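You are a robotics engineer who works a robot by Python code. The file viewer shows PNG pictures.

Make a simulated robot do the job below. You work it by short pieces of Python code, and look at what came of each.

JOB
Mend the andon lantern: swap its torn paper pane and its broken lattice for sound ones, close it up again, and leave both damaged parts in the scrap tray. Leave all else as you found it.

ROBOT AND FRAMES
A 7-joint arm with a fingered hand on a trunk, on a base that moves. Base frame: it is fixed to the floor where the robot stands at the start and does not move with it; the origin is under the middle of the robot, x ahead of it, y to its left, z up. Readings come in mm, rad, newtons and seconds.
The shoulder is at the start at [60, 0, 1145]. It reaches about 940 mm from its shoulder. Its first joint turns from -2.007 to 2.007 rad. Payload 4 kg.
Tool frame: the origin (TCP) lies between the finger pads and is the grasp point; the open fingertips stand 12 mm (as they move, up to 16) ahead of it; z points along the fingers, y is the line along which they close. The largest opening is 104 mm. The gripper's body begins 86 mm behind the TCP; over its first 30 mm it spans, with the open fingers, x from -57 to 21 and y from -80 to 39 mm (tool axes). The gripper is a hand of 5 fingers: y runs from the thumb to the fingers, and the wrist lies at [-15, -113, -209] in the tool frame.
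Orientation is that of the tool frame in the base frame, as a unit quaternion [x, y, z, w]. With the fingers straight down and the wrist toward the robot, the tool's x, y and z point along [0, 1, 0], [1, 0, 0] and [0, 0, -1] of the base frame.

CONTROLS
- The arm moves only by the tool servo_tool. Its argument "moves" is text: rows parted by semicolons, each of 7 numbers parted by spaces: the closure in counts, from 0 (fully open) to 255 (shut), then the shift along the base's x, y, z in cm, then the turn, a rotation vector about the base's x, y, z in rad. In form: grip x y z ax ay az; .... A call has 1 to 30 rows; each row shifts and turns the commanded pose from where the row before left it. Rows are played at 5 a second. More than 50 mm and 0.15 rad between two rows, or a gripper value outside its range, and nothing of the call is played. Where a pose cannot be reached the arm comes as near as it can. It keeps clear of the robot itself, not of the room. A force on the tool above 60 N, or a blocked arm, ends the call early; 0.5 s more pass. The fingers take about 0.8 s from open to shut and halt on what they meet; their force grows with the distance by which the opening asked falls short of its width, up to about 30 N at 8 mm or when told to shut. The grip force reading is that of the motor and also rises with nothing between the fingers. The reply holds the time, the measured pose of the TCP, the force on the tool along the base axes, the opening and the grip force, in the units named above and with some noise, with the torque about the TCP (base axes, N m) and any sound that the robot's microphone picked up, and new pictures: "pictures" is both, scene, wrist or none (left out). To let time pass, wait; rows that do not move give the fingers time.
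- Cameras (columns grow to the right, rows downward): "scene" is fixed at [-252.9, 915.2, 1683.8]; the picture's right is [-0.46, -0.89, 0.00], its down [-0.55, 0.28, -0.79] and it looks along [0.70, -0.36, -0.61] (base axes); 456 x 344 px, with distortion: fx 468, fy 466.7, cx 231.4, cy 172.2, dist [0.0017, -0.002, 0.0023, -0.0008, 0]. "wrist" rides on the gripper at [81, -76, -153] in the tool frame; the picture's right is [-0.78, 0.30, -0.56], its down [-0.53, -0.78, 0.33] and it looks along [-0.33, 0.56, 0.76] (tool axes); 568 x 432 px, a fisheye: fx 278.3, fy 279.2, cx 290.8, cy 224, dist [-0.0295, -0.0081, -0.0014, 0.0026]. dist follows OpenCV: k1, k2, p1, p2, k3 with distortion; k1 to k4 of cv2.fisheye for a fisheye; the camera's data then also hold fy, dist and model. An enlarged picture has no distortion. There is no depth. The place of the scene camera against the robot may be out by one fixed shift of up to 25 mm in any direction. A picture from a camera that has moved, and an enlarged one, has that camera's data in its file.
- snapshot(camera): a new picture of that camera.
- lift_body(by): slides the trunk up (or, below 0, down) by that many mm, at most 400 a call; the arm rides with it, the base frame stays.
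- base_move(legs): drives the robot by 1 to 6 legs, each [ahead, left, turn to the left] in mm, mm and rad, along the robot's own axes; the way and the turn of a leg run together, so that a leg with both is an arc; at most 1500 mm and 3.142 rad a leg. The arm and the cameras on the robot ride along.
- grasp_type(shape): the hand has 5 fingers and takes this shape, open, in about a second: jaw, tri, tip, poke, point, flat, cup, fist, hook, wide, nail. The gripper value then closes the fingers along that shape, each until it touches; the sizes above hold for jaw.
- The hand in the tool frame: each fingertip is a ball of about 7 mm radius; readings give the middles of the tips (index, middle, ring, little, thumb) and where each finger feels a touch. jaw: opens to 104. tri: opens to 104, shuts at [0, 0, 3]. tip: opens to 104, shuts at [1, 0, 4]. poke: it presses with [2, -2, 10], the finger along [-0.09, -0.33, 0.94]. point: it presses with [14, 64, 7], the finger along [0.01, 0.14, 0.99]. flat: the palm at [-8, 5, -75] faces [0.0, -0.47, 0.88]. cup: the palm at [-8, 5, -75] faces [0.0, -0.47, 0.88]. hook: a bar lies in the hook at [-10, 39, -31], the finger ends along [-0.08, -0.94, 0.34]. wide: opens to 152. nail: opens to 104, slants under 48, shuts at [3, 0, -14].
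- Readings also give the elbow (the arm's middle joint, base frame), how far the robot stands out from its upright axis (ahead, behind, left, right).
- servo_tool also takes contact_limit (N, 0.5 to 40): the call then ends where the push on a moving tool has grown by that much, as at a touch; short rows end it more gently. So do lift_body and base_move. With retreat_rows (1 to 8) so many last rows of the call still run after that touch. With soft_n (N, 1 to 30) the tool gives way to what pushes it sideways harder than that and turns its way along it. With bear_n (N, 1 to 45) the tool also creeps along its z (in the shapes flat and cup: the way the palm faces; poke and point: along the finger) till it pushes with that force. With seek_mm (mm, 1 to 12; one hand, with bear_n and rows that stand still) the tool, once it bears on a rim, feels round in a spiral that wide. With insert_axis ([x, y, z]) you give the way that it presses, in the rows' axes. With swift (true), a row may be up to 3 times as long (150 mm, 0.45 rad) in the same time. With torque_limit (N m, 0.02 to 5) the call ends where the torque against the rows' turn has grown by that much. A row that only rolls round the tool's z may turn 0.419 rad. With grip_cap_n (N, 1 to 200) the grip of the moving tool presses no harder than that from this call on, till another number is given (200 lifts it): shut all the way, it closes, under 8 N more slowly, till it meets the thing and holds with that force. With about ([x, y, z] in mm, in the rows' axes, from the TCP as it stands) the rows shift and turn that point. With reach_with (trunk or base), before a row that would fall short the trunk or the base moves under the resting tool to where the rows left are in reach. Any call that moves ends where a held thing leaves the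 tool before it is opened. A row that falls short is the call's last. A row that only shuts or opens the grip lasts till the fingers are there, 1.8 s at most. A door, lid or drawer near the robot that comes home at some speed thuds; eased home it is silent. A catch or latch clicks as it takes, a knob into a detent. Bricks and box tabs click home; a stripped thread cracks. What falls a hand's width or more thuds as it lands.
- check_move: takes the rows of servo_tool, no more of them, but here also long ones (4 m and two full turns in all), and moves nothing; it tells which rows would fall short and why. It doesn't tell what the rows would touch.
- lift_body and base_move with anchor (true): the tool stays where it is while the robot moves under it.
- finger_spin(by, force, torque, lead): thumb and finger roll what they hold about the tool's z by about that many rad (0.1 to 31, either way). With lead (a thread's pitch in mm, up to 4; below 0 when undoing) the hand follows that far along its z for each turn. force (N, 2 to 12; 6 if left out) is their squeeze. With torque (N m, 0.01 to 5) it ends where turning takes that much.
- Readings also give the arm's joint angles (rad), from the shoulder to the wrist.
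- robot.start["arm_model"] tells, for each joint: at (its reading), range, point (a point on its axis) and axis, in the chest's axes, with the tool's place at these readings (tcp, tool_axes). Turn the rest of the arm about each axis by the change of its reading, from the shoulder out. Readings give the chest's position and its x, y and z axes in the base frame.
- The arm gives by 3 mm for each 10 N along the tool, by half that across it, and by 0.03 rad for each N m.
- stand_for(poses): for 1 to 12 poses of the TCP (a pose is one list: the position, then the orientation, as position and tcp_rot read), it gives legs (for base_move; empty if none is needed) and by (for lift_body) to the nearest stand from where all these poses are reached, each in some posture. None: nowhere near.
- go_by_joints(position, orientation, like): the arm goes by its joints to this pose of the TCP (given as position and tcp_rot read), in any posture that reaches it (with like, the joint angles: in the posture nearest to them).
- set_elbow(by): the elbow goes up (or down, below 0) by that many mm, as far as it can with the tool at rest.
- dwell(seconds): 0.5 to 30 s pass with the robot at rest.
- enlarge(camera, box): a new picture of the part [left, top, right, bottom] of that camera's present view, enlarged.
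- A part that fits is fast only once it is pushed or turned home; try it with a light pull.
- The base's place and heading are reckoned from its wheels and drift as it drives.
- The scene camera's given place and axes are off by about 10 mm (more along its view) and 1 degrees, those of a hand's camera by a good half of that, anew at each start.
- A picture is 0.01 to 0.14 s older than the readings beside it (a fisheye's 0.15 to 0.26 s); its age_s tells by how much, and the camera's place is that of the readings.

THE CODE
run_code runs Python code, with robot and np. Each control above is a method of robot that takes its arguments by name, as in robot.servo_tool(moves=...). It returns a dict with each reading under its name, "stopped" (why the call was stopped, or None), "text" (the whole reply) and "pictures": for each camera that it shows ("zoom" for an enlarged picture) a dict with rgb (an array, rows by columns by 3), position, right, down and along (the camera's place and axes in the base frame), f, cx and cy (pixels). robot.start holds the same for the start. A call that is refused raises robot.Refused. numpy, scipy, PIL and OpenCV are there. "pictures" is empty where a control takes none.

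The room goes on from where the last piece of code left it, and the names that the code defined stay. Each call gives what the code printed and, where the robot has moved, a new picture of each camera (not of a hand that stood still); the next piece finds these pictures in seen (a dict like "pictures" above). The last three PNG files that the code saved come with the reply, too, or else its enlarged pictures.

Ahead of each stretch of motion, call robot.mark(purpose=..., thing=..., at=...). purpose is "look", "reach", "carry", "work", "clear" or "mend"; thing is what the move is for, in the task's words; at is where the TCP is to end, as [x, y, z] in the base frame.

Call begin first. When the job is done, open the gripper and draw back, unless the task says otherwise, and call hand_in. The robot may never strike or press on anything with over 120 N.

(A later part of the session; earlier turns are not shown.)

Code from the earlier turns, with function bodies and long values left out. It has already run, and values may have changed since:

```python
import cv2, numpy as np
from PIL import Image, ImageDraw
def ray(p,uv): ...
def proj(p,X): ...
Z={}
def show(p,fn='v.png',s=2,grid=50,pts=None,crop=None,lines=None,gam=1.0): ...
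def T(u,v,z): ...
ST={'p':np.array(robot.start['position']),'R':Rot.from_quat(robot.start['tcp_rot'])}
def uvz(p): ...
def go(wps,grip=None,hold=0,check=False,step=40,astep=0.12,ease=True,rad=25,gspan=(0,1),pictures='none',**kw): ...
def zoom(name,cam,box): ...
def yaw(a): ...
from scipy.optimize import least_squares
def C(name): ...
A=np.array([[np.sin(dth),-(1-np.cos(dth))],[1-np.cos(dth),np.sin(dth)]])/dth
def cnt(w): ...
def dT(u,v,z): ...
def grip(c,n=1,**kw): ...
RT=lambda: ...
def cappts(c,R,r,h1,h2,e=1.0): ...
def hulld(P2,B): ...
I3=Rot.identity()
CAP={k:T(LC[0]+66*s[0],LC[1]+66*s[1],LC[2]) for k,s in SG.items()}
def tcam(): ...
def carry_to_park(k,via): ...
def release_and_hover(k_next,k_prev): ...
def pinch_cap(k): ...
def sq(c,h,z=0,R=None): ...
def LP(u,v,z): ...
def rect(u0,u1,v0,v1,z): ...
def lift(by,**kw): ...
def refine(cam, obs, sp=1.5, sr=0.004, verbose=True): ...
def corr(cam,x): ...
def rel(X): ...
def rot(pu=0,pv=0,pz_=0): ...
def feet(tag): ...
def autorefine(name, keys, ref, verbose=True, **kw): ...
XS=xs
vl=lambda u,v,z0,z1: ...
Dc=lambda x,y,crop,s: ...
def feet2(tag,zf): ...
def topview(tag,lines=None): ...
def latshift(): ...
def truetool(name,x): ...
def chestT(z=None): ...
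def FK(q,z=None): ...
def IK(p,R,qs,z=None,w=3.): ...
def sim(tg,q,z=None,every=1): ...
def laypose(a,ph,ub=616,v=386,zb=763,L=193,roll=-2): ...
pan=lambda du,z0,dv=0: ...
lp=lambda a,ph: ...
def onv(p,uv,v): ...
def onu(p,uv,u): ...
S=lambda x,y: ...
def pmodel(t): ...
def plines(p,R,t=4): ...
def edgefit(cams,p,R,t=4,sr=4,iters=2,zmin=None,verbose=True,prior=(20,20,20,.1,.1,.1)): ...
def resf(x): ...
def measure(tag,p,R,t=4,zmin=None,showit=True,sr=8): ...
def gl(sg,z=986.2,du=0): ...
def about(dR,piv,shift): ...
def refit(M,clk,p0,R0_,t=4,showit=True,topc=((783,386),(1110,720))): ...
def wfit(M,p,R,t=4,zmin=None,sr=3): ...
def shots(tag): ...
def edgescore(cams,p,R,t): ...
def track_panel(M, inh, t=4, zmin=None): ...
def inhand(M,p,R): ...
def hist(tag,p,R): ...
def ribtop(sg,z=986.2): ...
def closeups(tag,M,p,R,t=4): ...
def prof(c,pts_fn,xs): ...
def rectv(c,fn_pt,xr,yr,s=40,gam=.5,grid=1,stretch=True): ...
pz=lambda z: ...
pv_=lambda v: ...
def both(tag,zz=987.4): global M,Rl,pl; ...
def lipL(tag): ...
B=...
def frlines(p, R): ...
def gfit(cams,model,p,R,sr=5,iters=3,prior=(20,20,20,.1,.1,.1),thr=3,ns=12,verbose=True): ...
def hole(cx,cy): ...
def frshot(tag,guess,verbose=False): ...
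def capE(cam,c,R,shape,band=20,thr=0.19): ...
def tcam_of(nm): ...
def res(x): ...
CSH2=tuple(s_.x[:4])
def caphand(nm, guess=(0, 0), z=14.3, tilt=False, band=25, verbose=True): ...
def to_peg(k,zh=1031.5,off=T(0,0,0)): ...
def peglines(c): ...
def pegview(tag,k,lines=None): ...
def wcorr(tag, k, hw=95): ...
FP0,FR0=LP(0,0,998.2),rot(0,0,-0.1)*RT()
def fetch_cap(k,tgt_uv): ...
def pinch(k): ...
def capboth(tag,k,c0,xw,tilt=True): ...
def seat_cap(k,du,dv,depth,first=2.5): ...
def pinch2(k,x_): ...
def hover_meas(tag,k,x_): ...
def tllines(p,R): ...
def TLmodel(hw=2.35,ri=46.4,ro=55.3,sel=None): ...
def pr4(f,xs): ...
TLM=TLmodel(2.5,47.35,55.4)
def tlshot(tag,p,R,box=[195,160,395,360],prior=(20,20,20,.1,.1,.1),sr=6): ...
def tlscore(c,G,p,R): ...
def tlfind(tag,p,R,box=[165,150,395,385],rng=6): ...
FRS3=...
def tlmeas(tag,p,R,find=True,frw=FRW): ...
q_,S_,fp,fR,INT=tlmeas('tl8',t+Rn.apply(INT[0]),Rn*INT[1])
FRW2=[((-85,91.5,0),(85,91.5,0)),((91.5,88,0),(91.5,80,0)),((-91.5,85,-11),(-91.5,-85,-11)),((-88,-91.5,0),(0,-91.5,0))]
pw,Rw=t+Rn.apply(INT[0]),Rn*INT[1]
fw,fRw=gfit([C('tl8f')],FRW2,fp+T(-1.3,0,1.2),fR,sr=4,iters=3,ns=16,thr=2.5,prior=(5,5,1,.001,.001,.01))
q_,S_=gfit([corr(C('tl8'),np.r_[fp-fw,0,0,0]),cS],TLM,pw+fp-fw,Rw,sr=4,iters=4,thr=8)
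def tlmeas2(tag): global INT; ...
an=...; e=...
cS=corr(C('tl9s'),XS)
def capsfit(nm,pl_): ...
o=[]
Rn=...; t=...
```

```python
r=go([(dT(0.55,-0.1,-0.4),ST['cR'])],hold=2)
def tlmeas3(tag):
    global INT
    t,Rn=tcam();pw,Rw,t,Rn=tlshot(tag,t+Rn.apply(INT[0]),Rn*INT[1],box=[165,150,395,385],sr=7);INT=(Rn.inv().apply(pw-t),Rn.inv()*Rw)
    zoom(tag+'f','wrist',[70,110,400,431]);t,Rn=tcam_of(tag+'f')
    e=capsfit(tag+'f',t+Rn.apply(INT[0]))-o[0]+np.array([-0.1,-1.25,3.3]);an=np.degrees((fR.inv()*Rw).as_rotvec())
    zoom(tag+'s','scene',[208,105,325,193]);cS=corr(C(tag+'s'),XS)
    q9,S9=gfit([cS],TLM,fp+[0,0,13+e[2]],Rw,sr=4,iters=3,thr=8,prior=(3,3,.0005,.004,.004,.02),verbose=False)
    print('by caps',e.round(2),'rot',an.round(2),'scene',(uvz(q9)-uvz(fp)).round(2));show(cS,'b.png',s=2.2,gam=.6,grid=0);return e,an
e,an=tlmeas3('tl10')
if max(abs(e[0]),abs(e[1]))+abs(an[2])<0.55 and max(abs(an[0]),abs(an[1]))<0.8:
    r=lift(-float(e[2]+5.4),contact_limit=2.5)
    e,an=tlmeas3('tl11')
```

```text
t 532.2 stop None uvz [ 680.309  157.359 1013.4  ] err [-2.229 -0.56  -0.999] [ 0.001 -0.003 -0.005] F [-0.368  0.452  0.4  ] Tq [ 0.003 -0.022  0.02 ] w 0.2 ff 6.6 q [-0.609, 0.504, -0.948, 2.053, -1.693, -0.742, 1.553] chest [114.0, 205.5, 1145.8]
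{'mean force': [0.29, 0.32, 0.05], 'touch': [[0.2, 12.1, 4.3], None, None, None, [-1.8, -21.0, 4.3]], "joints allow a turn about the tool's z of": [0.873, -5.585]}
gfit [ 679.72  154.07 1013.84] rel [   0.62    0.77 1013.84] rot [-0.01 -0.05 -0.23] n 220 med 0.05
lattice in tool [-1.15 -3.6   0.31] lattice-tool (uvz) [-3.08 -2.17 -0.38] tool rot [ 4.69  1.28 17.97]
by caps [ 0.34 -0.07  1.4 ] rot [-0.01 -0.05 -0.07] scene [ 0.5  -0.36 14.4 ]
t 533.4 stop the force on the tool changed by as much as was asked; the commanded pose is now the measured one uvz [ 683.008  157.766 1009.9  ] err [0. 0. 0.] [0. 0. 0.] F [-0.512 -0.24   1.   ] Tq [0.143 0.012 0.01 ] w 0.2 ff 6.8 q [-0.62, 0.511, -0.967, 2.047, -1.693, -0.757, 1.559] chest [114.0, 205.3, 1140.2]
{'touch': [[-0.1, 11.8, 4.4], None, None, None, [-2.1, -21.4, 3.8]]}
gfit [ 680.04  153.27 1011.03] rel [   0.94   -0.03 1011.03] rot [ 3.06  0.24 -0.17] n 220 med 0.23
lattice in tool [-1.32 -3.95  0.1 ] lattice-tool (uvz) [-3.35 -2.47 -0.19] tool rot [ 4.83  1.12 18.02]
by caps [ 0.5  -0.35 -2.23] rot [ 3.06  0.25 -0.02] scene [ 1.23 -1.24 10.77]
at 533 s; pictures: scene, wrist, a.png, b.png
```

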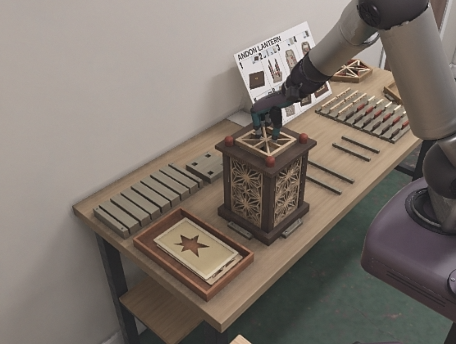

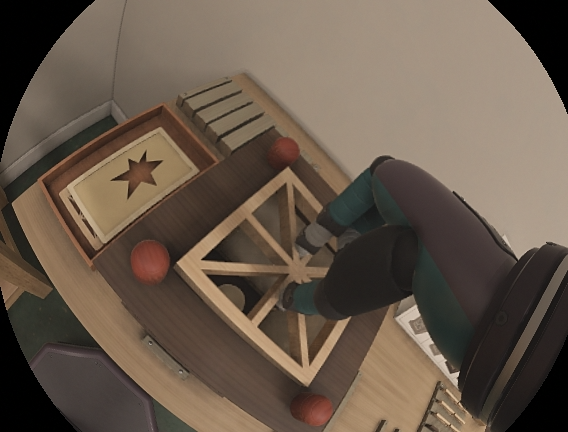

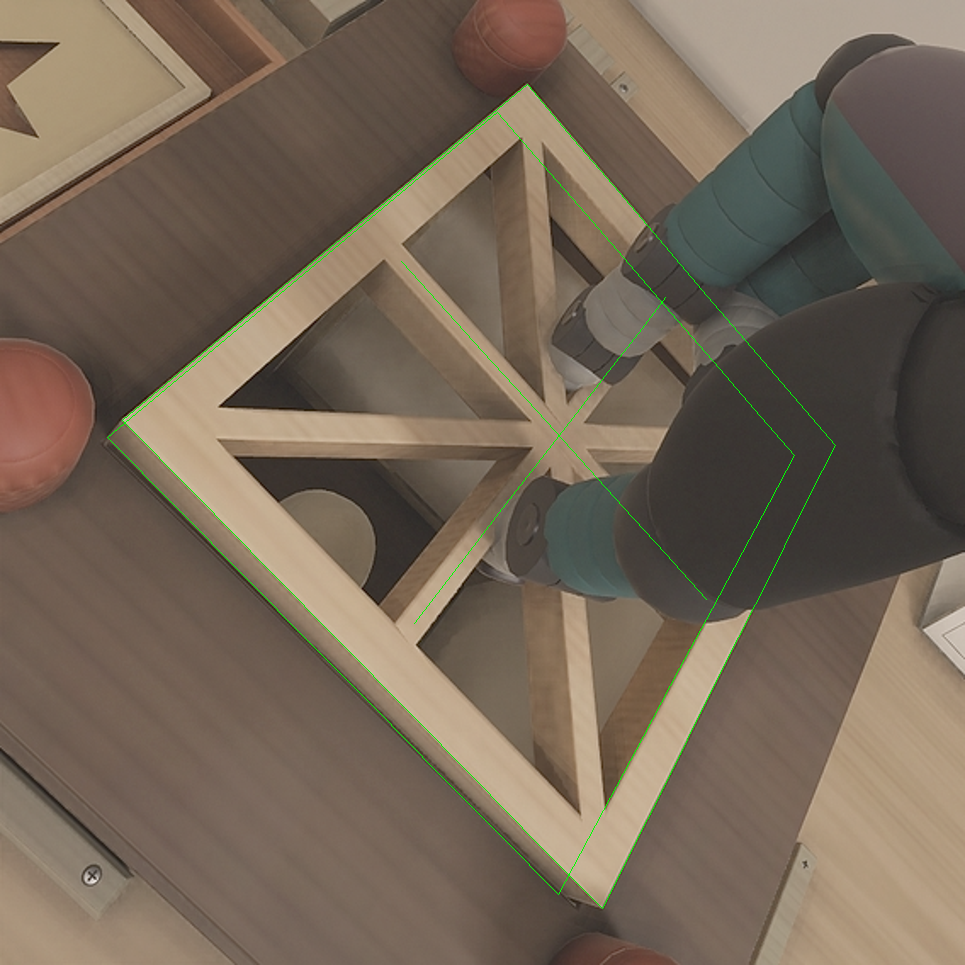

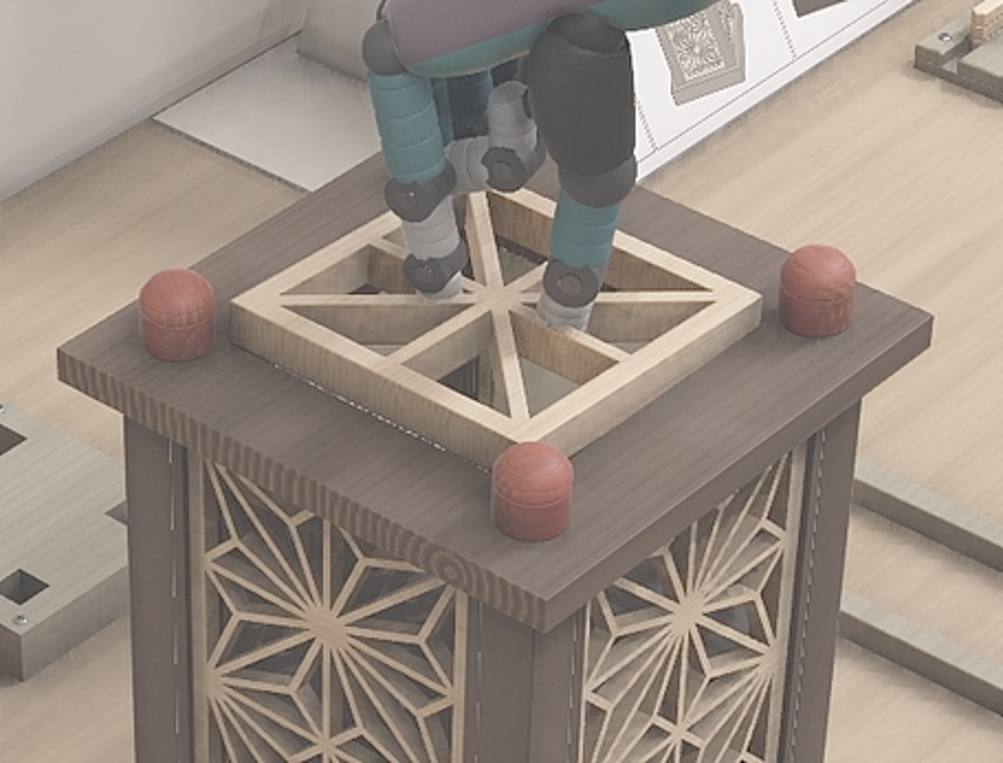

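```python
t,Rn=tcam();pw,Rw=t+Rn.apply(INT[0]),Rn*INT[1]
ims=[]
for m in ([-55,55,-8],[-55,-55,-8],[55,55,-8]):
    u=proj(C('tmpw'),pw+Rw.apply(m));zoom('z_','wrist',[u[0]-14,u[1]-14,u[0]+14,u[1]+14]);ims.append(Image.fromarray((255*(Z['z_']['rgb']/255)**.45).astype(np.uint8)).resize((480,480)))
I=Image.new('RGB',(1440,480))
for i,im in enumerate(ims): I.paste(im,(i*480,0))
I.save('a.png')
u=proj(C('S0'),LP(30,56,1000));zoom('z2','scene',[u[0]-18,u[1]-13,u[0]+18,u[1]+14]);show(C('z2'),'b.png',s=2.2,gam=.5,grid=0)
print(ST['r'].get('mean force'))
```

```text
None
at 533 s; pictures: a.png, b.png
```

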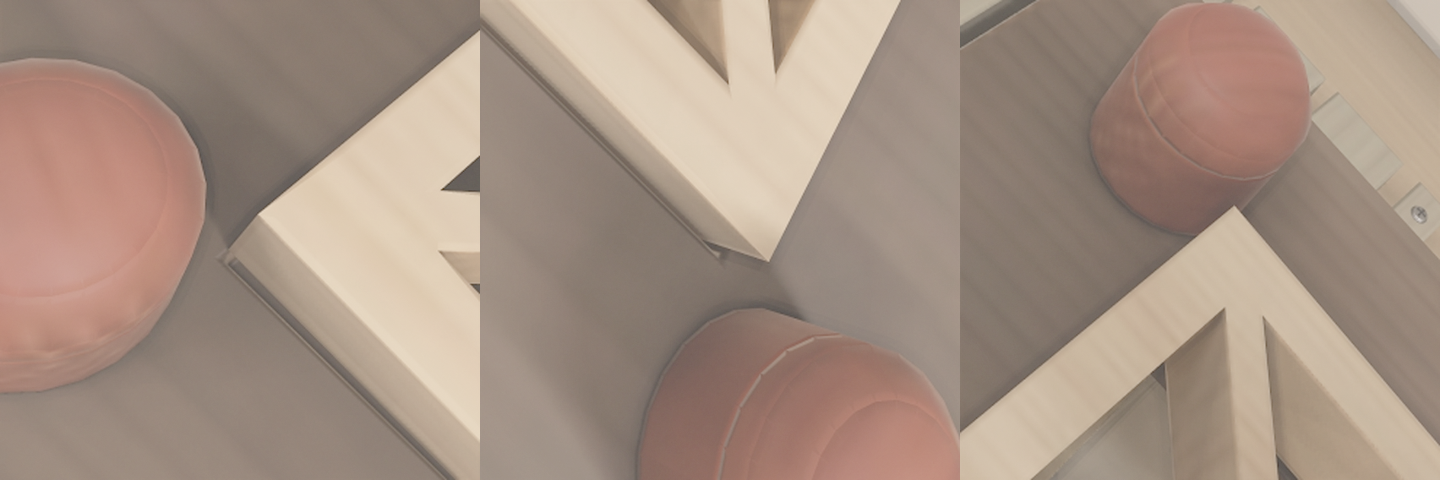

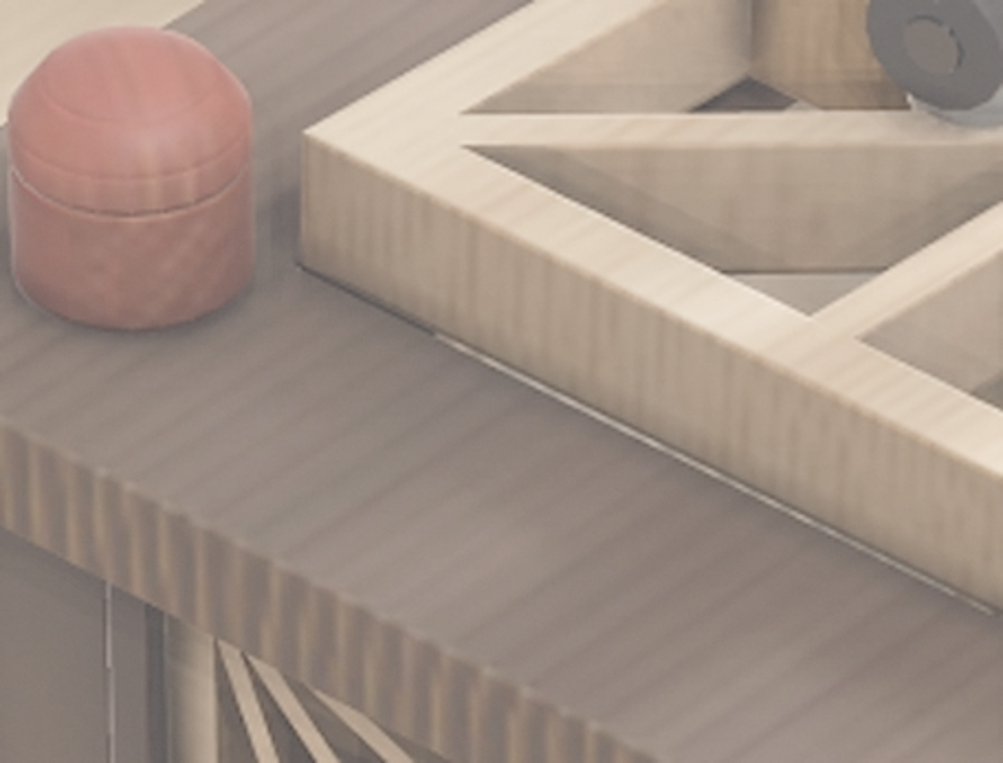

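```python
robot.mark(purpose='mend',thing='top lattice',at=[float(x) for x in dT(-0.4,-0.8,-3)])
r=go([(dT(0,0,1.3),ST['cR']),(dT(-0.4,-0.8,1.3),ST['cR'])],step=1.5,rad=0.3,hold=2)
e,an=tlmeas3('tl12');print(r.get('mean force'))
```

```text
t 534.5 stop None uvz [ 682.668  156.825 1011.5  ] err [ 0.06  -0.141  0.3  ] [-0.004 -0.003  0.001] F [ 0.23   0.342 -0.2  ] Tq [ 0.003 -0.022  0.02 ] w 0.2 ff 7.6 q [-0.623, 0.506, -0.972, 2.051, -1.7, -0.754, 1.562] chest [114.1, 205.4, 1140.2]
{'mean force': [0.17, 0.19, -0.27], 'touch': [[-0.5, 12.2, 3.9], None, None, None, [-2.5, -21.1, 3.6]], "joints allow a turn about the tool's z of": [0.873, -5.585]}
gfit [ 678.63  153.61 1011.22] rel [  -0.47    0.31 1011.22] rot [ 0.66  0.04 -0.21] n 219 med 0.22
lattice in tool [-1.16 -3.8   0.36] lattice-tool (uvz) [-3.27 -2.24 -0.42] tool rot [ 4.76  1.29 17.95]
by caps [-0.05 -1.24 -0.73] rot [ 0.66  0.04 -0.06] scene [ 0.11 -1.65 12.27]
[0.17, 0.19, -0.27]
at 535 s; pictures: scene, wrist, a.png, b.png
```

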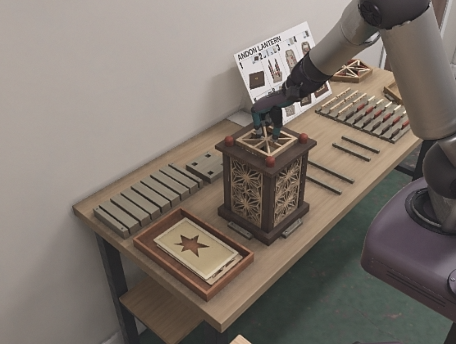

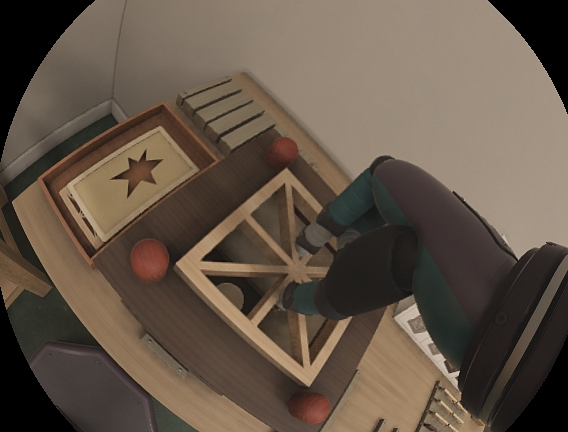

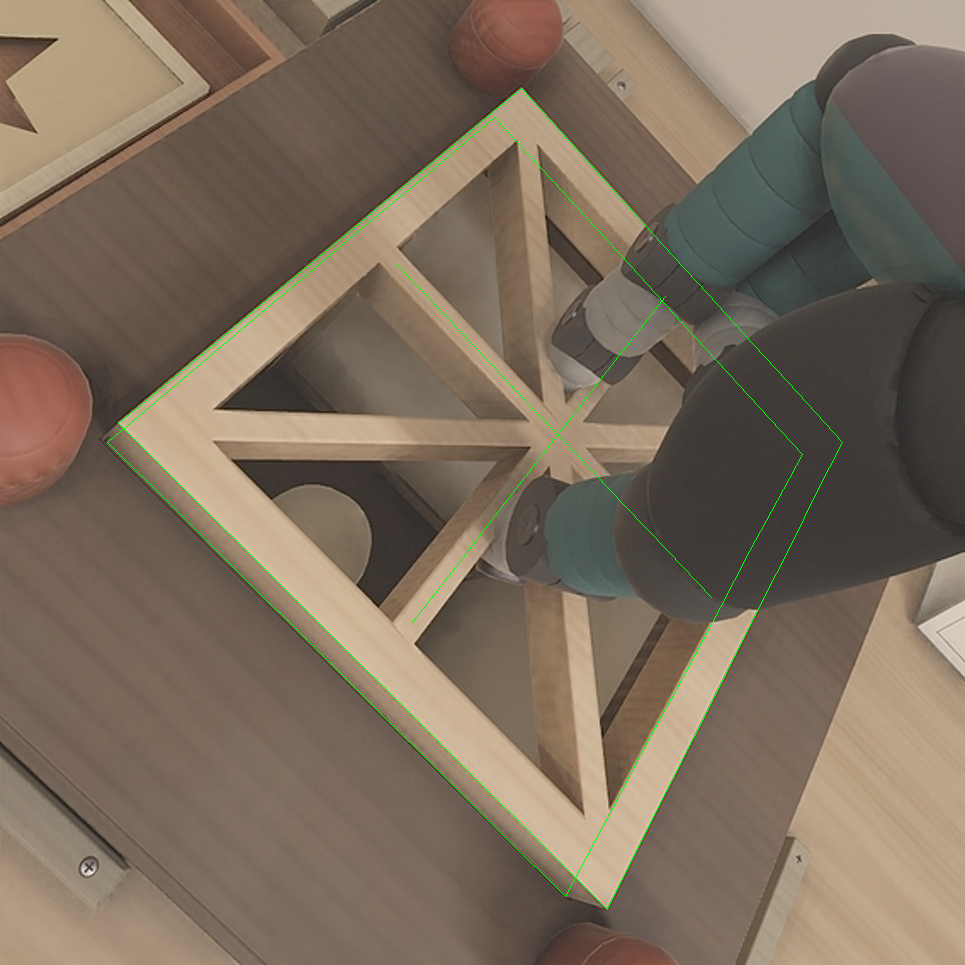

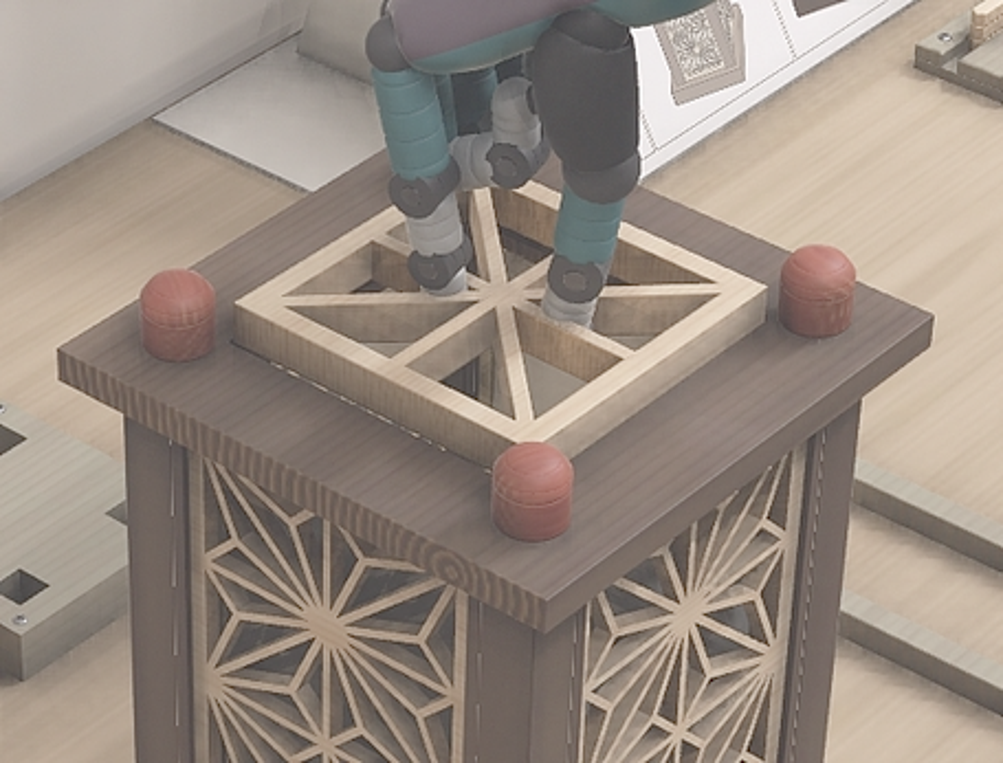

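```python
robot.mark(purpose='carry',thing='top lattice',at=[float(x) for x in dT(0,0,-5)])
r=lift(-5.5,contact_limit=2.5)
e,an=tlmeas3('tl13')
```

```text
t 535.8 stop None uvz [ 683.096  156.245 1007.2  ] err [ 0.489 -0.721  1.5  ] [-0.004 -0.003  0.001] F [-0.11  -0.598  1.5  ] Tq [-0.039  0.067  0.   ] w 0.2 ff 6.9 q [-0.62, 0.511, -0.969, 2.047, -1.696, -0.754, 1.559] chest [114.0, 204.8, 1138.0]
{'touch': [[0.0, 12.3, 3.7], None, None, None, [-1.3, -20.9, 4.5]]}
gfit [ 678.61  153.36 1005.16] rel [  -0.49    0.06 1005.16] rot [ 0.14  0.33 -0.09] n 224 med 0.02
lattice in tool [-1.07 -3.76  0.22] lattice-tool (uvz) [-3.25 -2.17 -0.27] tool rot [ 4.65  1.38 18.05]
by caps [ 0.1  -1.24 -5.1 ] rot [0.13 0.33 0.07] scene [ 0.49 -1.36  7.9 ]
at 536 s; pictures: scene, wrist, a.png, b.png
```

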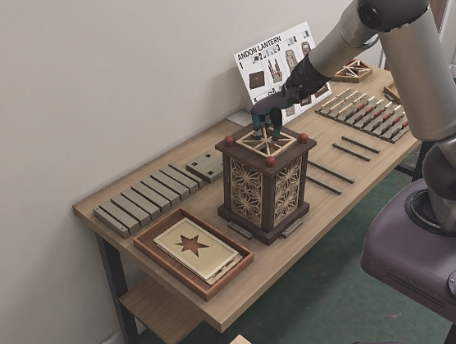

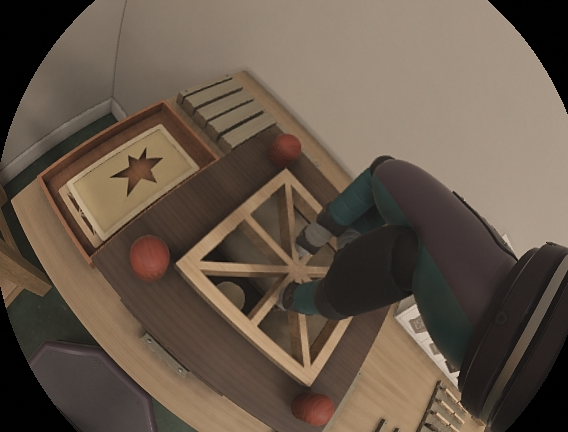

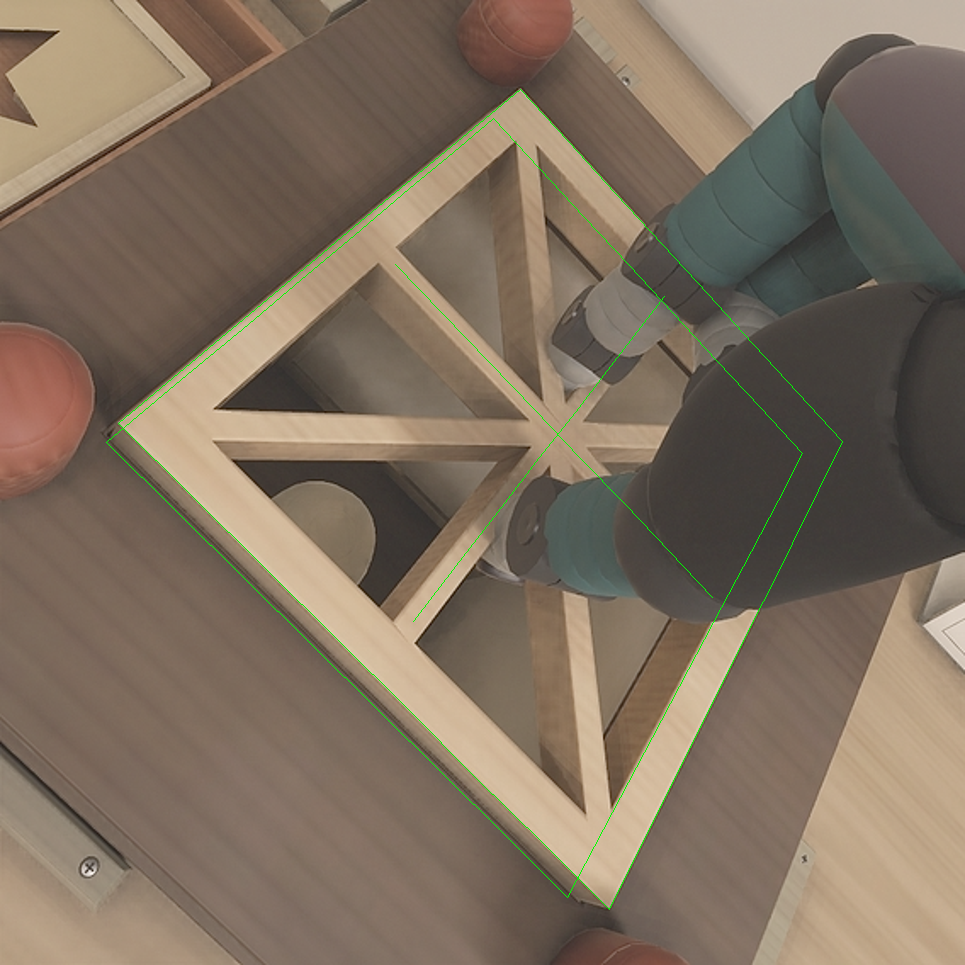

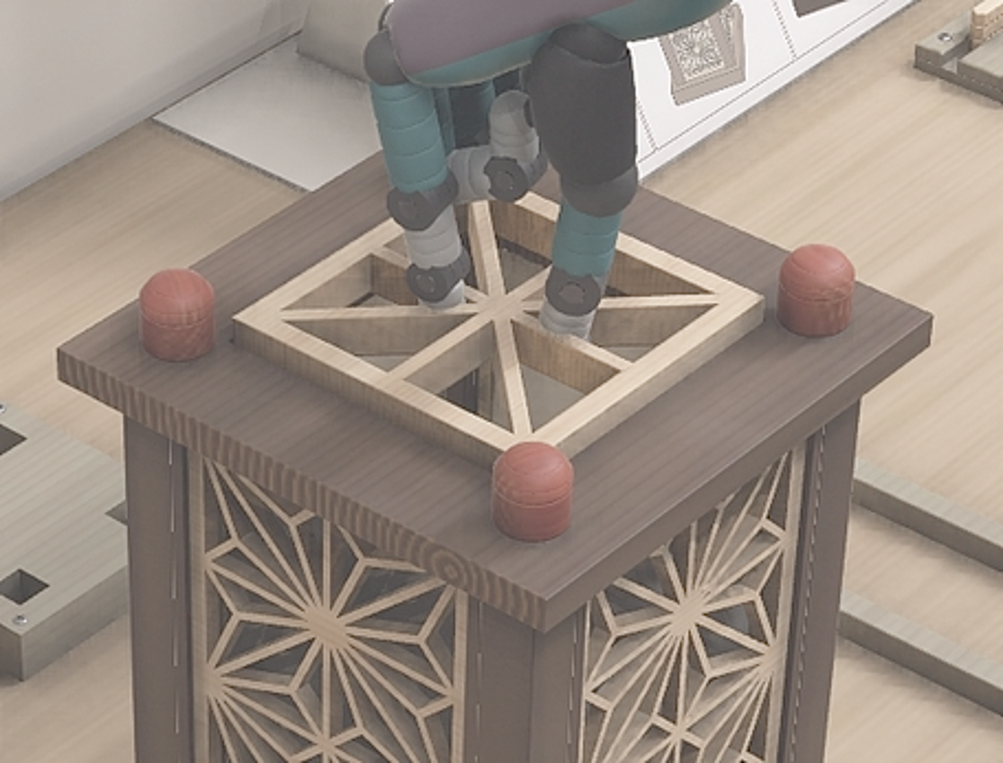

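```python
t,Rn=tcam();pw=t+Rn.apply(INT[0]);dc=pw-t;dc[2]=0
Rrel=rot(0,0,4.4)*ST['cR']
robot.mark(purpose='clear',thing='top lattice',at=[float(x) for x in ST['cp']+dc+[0,0,45]])
r=grip(cnt(54),1)
p1=ST['cp']+dc+[0,0,1]
r=go([(p1,Rrel),(p1+[0,0,44],Rrel)],step=10,astep=0.08,rad=2,hold=2)
t,Rn=tcam()
pw,Rw,t,Rn=tlshot('tl14',LP(0,-0.5,1006),RT(),box=[165,150,395,385],sr=7)
zoom('fin1','scene',[205,105,330,250]);show(C('fin1'),'b.png',s=2.2,gam=.65,grid=0)
```

```text
t 537.2 stop None uvz [ 683.07   156.467 1006.7  ] err [ 0.463 -0.498  1.   ] [-0.004 -0.003  0.001] F [ 0.3  -0.64 -0.5 ] Tq [0.007 0.019 0.03 ] w 54.7 ff 0.1 q [-0.62, 0.511, -0.967, 2.049, -1.691, -0.752, 1.555] chest [114.1, 204.8, 1138.1]
{'mean force': [0.13, -0.12, 0.57], "joints allow a turn about the tool's z of": [0.873, -5.585]}
[[0.1, 34.5, 4.2], [-9.3, -4.2, -46.9], [-25.0, -6.5, -56.0], [-36.5, -7.9, -62.4], [0.1, -34.9, 3.2]]
t 539.3 stop None uvz [ 679.836  154.871 1051.2  ] err [0.48 0.07 0.5 ] [ 0.001 -0.006 -0.002] F [ 0.094 -0.034 -0.3  ] Tq [ 0.028 -0.01   0.02 ] w 54.3 ff 0.0 q [-0.667, 0.415, -1.044, 1.998, -1.887, -0.826, 1.663] chest [114.0, 204.7, 1138.1]
{'mean force': [0.14, 0.24, 0.15], "joints allow a turn about the tool's z of": [1.047, -5.411]}
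gfit [ 678.85  154.41 1008.67] rel [  -0.25    1.11 1008.67] rot [-0.    0.35 -0.57] n 293 med 0.02
lattice in tool [-2.53  1.21 43.14] lattice-tool (uvz) [  0.38   1.39 -43.21] tool rot [ 4.72  1.38 22.19]
at 539 s; pictures: scene, wrist, a.png, b.png
```

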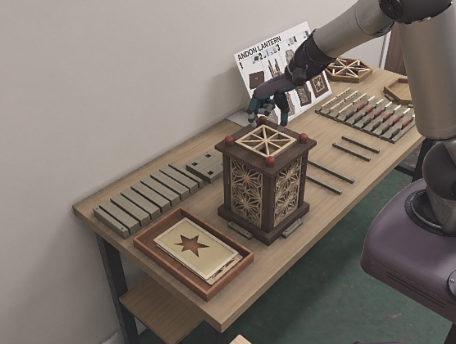

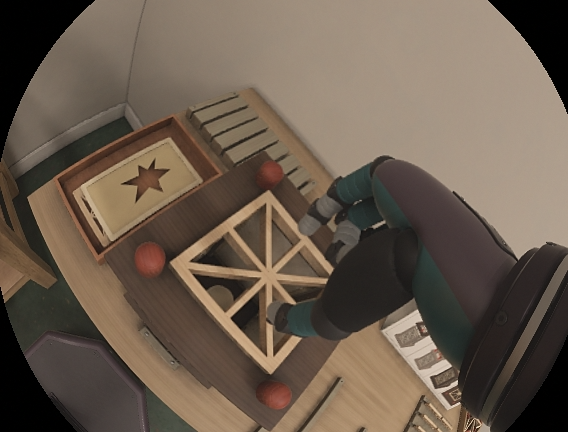

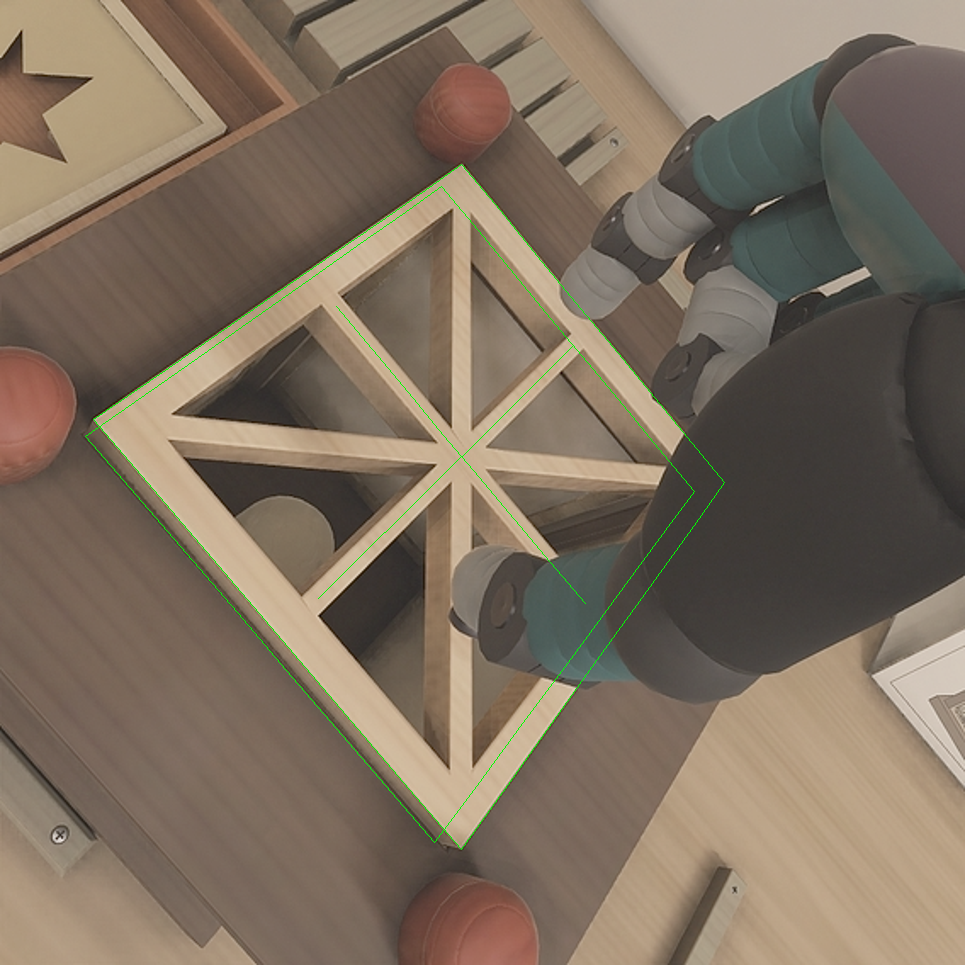

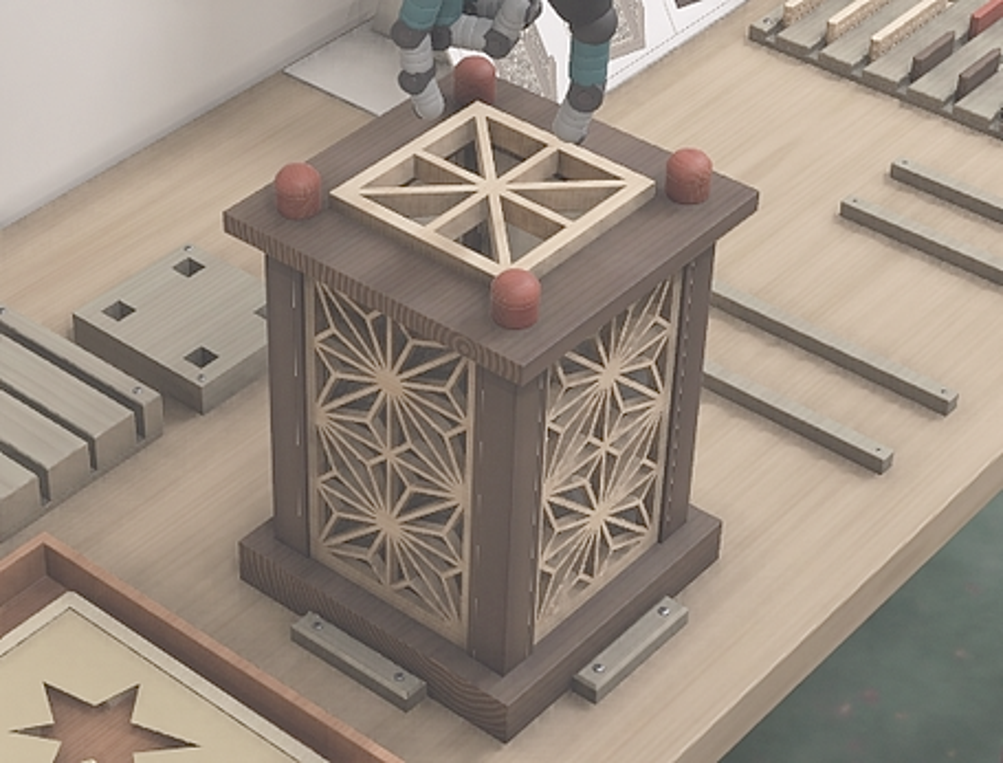

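```python
PE=T(590,130,1190)
W=[(dT(-10,0,50),ST['cR']),(PE,yaw(10))]
c=go(W,grip=0,check=True,rad=40);assert 'every row is in reach' in c['text']
robot.mark(purpose='clear',thing='andon lantern',at=[float(x) for x in PE])
r=go(W,grip=0,rad=40,hold=3,gspan=(0.2,1))
c0=C('s_top');print({k_:c0[k_] for k_ in ('f','cx','cy')},c0['rgb'].shape)
S0c=C('S0');H_,W_=c0['rgb'].shape[:2]
cen=np.array(proj(S0c,np.array(c0['position'])+1000*np.array(c0['along'])));hw=S0c['f']/c0['f']*W_/2;hh=hw*H_/W_
zoom('fin_top','scene',[cen[0]-hw,cen[1]-hh,cen[0]+hw,cen[1]+hh])
for nm in ('s_top','fin_top'):
    cc_=corr(C(nm),XS);print(nm)
    gfit([cc_],TLM,LP(0,0,1006.2),RT(),sr=4,iters=3,thr=8,prior=(3,3,.0005,.02,.02,.02))
    gfit([cc_],FRS3,FP0,FR0,sr=3,iters=2,prior=(3,3,.0005,.02,.02,.02))
    for k_ in ('NL','FL','NR','FR'):
        x=np.zeros(2);sh=(10.8,16.5,24.3,1.3)
        for bd in (8,3):
            B=capE(cc_,CAP[k_]+T(x[0],0,x[1]),I3,sh,band=bd,thr=0.16)
            x=least_squares(lambda x:hulld(proj(cc_,cappts(CAP[k_]+T(x[0],0,x[1]),I3,*sh)),B),x,loss='cauchy',f_scale=.5).x
        print('  cap',k_,'du,dz',x.round(2))
A=Image.fromarray(C('s_top')['rgb']).resize((W_*3//2,H_*3//2));B=Image.fromarray(C('fin_top')['rgb']).resize((W_*3//2,H_*3//2))
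I=Image.new('RGB',(A.width*2,A.height));I.paste(A,(0,0));I.paste(B,(A.width,0));I.save('a.png')
s_now=robot.snapshot(camera='scene')['pictures']['scene']['rgb'];s_0=robot.start['pictures']['scene']['rgb']
I=Image.new('RGB',(1824,688));I.paste(Image.fromarray(s_0).resize((912,688),Image.BICUBIC),(0,0));I.paste(Image.fromarray(s_now).resize((912,688),Image.BICUBIC),(912,0));I.save('b.png')
zoom('fin_tray','scene',[125,195,265,305]);show(C('fin_tray'),'c.png',s=2,gam=.8,grid=0)
```

```text
7 rows: every row is in reach
t 542.6 stop None uvz [ 590.072  129.771 1190.5  ] err [ 0.072 -0.229  0.5  ] [ 0.002 -0.001  0.002] F [-0.034 -0.094  0.2  ] Tq [ 0.009 -0.003  0.01 ] w 95.1 ff 0.1 q [0.059, -0.265, -0.15, 2.053, -2.855, -0.763, 2.604] chest [114.5, 205.7, 1137.9]
{'mean force': [-0.25, -0.27, -0.04], "joints allow a turn about the tool's z of": [0.175, -2.443]}
{'f': 2125.7, 'cx': 88.8, 'cy': 283.8} (347, 456, 3)
s_top
gfit [ 679.32  152.92 1006.2 ] rel [   0.22   -0.38 1006.2 ] rot [ 0.07  0.04 -0.08] n 334 med 0.02
gfit [678.94 153.86 998.2 ] rel [ -0.16   0.56 998.2 ] rot [ 0.25 -0.16  0.09] n 48 med 0.12
  cap NL du,dz [-0.06  0.05]
  cap FL du,dz [-0.44  0.46]
  cap NR du,dz [ 0.11 -0.45]
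  cap FR du,dz [-0.33 -0.83]
fin_top
gfit [ 679.78  153.59 1006.2 ] rel [   0.68    0.29 1006.2 ] rot [ 0.05  0.05 -0.54] n 210 med 0.17
gfit [678.78 155.19 998.2 ] rel [ -0.32   1.89 998.2 ] rot [ 0.72 -0.1   0.15] n 34 med 0.12
  cap NL du,dz [ 0.34 -0.13]
  cap FL du,dz [0.57 0.12]
Traceback (most recent call last):
  File "code235", line 17, in <module>
    B=capE(cc_,CAP[k_]+T(x[0],0,x[1]),I3,sh,band=bd,thr=0.16)
  File "code203", line 5, in capE
    d=hulld(B,B);return B[np.abs(d)<0.7]
  File "code36", line 53, in hulld
    eq=ConvexHull(P2).equations; return (B@eq[:,:2].T+eq[:,2]).max(1)
       ~~~~~~~~~~^^^^
ValueError: No points given
at 543 s; pictures: scene, wrist, 1103_zoom.png
```

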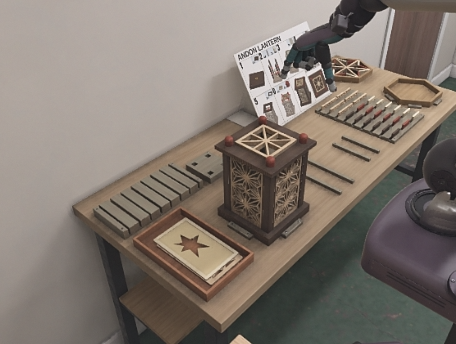

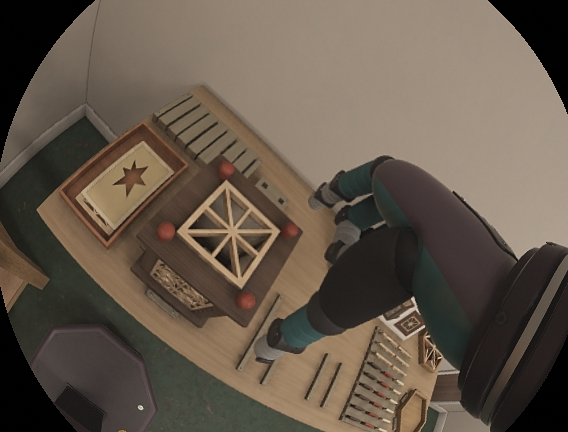

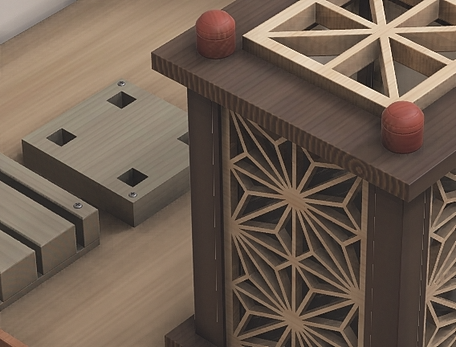

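```python
cen=np.array(proj(S0c,np.array(c0['position'])+1000*np.array(ray(c0,[W_/2,H_/2])[1] if isinstance(ray(c0,[W_/2,H_/2]),tuple) else ray(c0,[W_/2,H_/2]))))
print(cen)
zoom('fin_top','scene',[cen[0]-hw,cen[1]-hh,cen[0]+hw,cen[1]+hh])
cc_=corr(C('fin_top'),XS)
gfit([cc_],TLM,LP(0,0,1006.2),RT(),sr=4,iters=3,thr=8,prior=(3,3,.0005,.02,.02,.02))
gfit([cc_],FRS3,FP0,FR0,sr=3,iters=2,prior=(3,3,.0005,.02,.02,.02))
for k_ in ('NL','FL','NR','FR'):
    x=np.zeros(2);sh=(10.8,16.5,24.3,1.3)
    try:
        for bd in (8,3):
            B=capE(cc_,CAP[k_]+T(x[0],0,x[1]),I3,sh,band=bd,thr=0.16)
            x=least_squares(lambda x:hulld(proj(cc_,cappts(CAP[k_]+T(x[0],0,x[1]),I3,*sh)),B),x,loss='cauchy',f_scale=.5).x
        print('  cap',k_,'du,dz',x.round(2))
    except Exception as e_: print(k_,e_)
A=Image.fromarray(C('s_top')['rgb']).resize((W_*3//2,H_*3//2));B=Image.fromarray(C('fin_top')['rgb']).resize((W_*3//2,H_*3//2))
I=Image.new('RGB',(A.width*2,A.height));I.paste(A,(0,0));I.paste(B,(A.width,0));I.save('a.png')
s_now=robot.snapshot(camera='scene')['pictures']['scene']['rgb'];s_0=robot.start['pictures']['scene']['rgb']
I=Image.new('RGB',(1824,688));I.paste(Image.fromarray(s_0).resize((912,688),Image.BICUBIC),(0,0));I.paste(Image.fromarray(s_now).resize((912,688),Image.BICUBIC),(912,0));I.save('b.png')
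zoom('fin_tray','scene',[125,195,265,305]);show(C('fin_tray'),'c.png',s=2,gam=.8,grid=0)
```

```text
[262.059 147.992]
gfit [ 679.83  153.59 1006.2 ] rel [   0.73    0.29 1006.2 ] rot [ 0.04  0.05 -0.55] n 334 med 0.01
gfit [679.33 154.61 998.2 ] rel [  0.23   1.31 998.2 ] rot [ 0.33 -0.14  0.18] n 49 med 0.21
  cap NL du,dz [ 0.37 -0.13]
  cap FL du,dz [0.62 0.11]
  cap NR du,dz [-0.01 -0.31]
  cap FR du,dz [ 0.25 -0.83]
at 547 s; pictures: a.png, b.png, c.png
```

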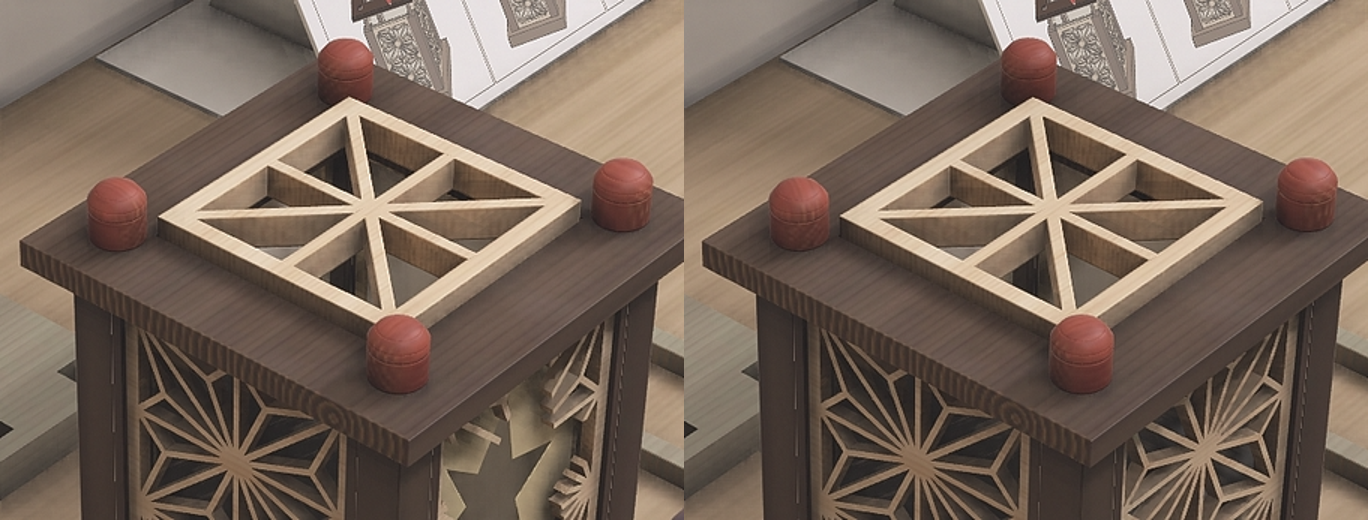

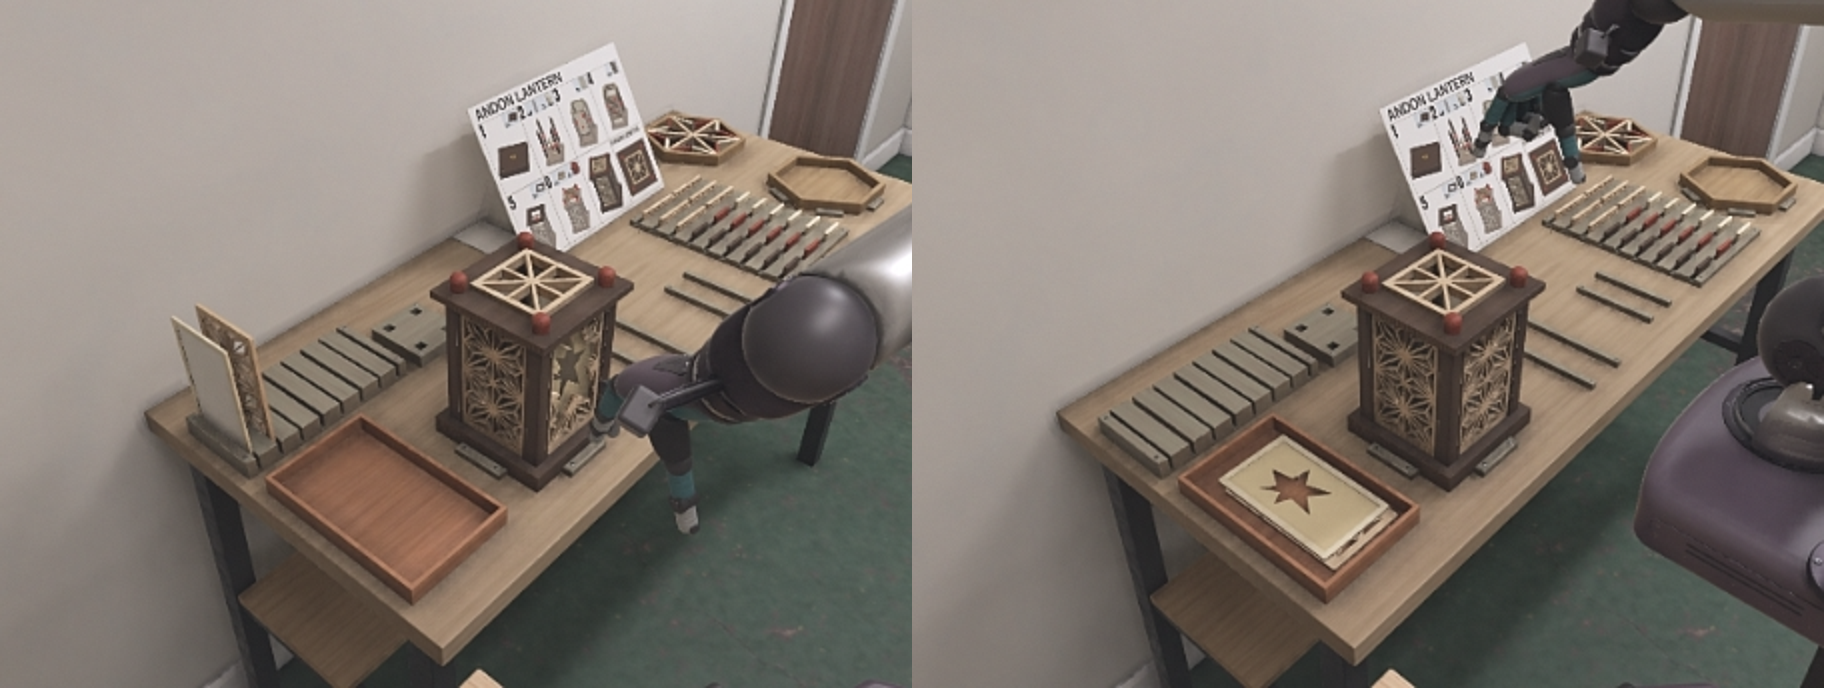

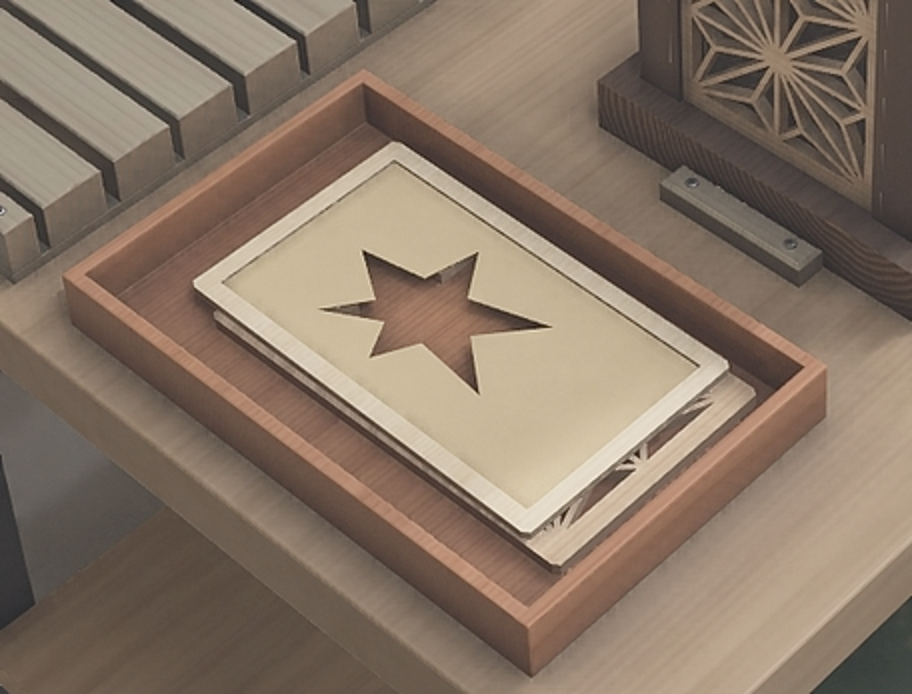

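```python
r=robot.dwell(seconds=1.0);print(r['text'][:520])
zoom('fin_top2','scene',[cen[0]-hw,cen[1]-hh,cen[0]+hw,cen[1]+hh])
gfit([corr(C('fin_top2'),XS)],TLM,LP(0,0,1006.2),RT(),sr=4,iters=3,thr=8,prior=(3,3,.0005,.02,.02,.02))
zoom('fin_w','wrist',[125,150,315,340]);show(C('fin_w'),'a.png',s=1.6,gam=.7,grid=0)
```

```text
time_s: 550.4
position: [510.9, 322.4, 1190.5]
tcp_rot: [0.5, 0.866, 0.001, 0.0]
ft_force: [0.1, 0.8, 0.3]
mean force: [0.15, -0.13, -0.31]
wrist_torque: [0.01, 0.01, 0.02]
grip_width: 95.1
finger_force: 0.0
shape: tip
fingertips: [[0.5, 57.6, 1.9], [-9.3, -4.2, -46.9], [-25.0, -6.5, -56.0], [-36.7, -8.5, -62.1], [-0.6, -58.8, 1.8]]
joint angles: [0.059, -0.265, -0.15, 2.053, -2.855, -0.763, 2.604]
elbow: [83.2, 198.3, 1476.9]
trunk travel left (down, up): [-718.0, 272.0]
robot x, y, heading: [110.4, 205.1, 0.351]

gfit [ 679.83  153.59 1006.2 ] rel [   0.73    0.29 1006.2 ] rot [ 0.04  0.04 -0.55] n 334 med 0.01
at 552 s; pictures: scene, wrist, a.png
```

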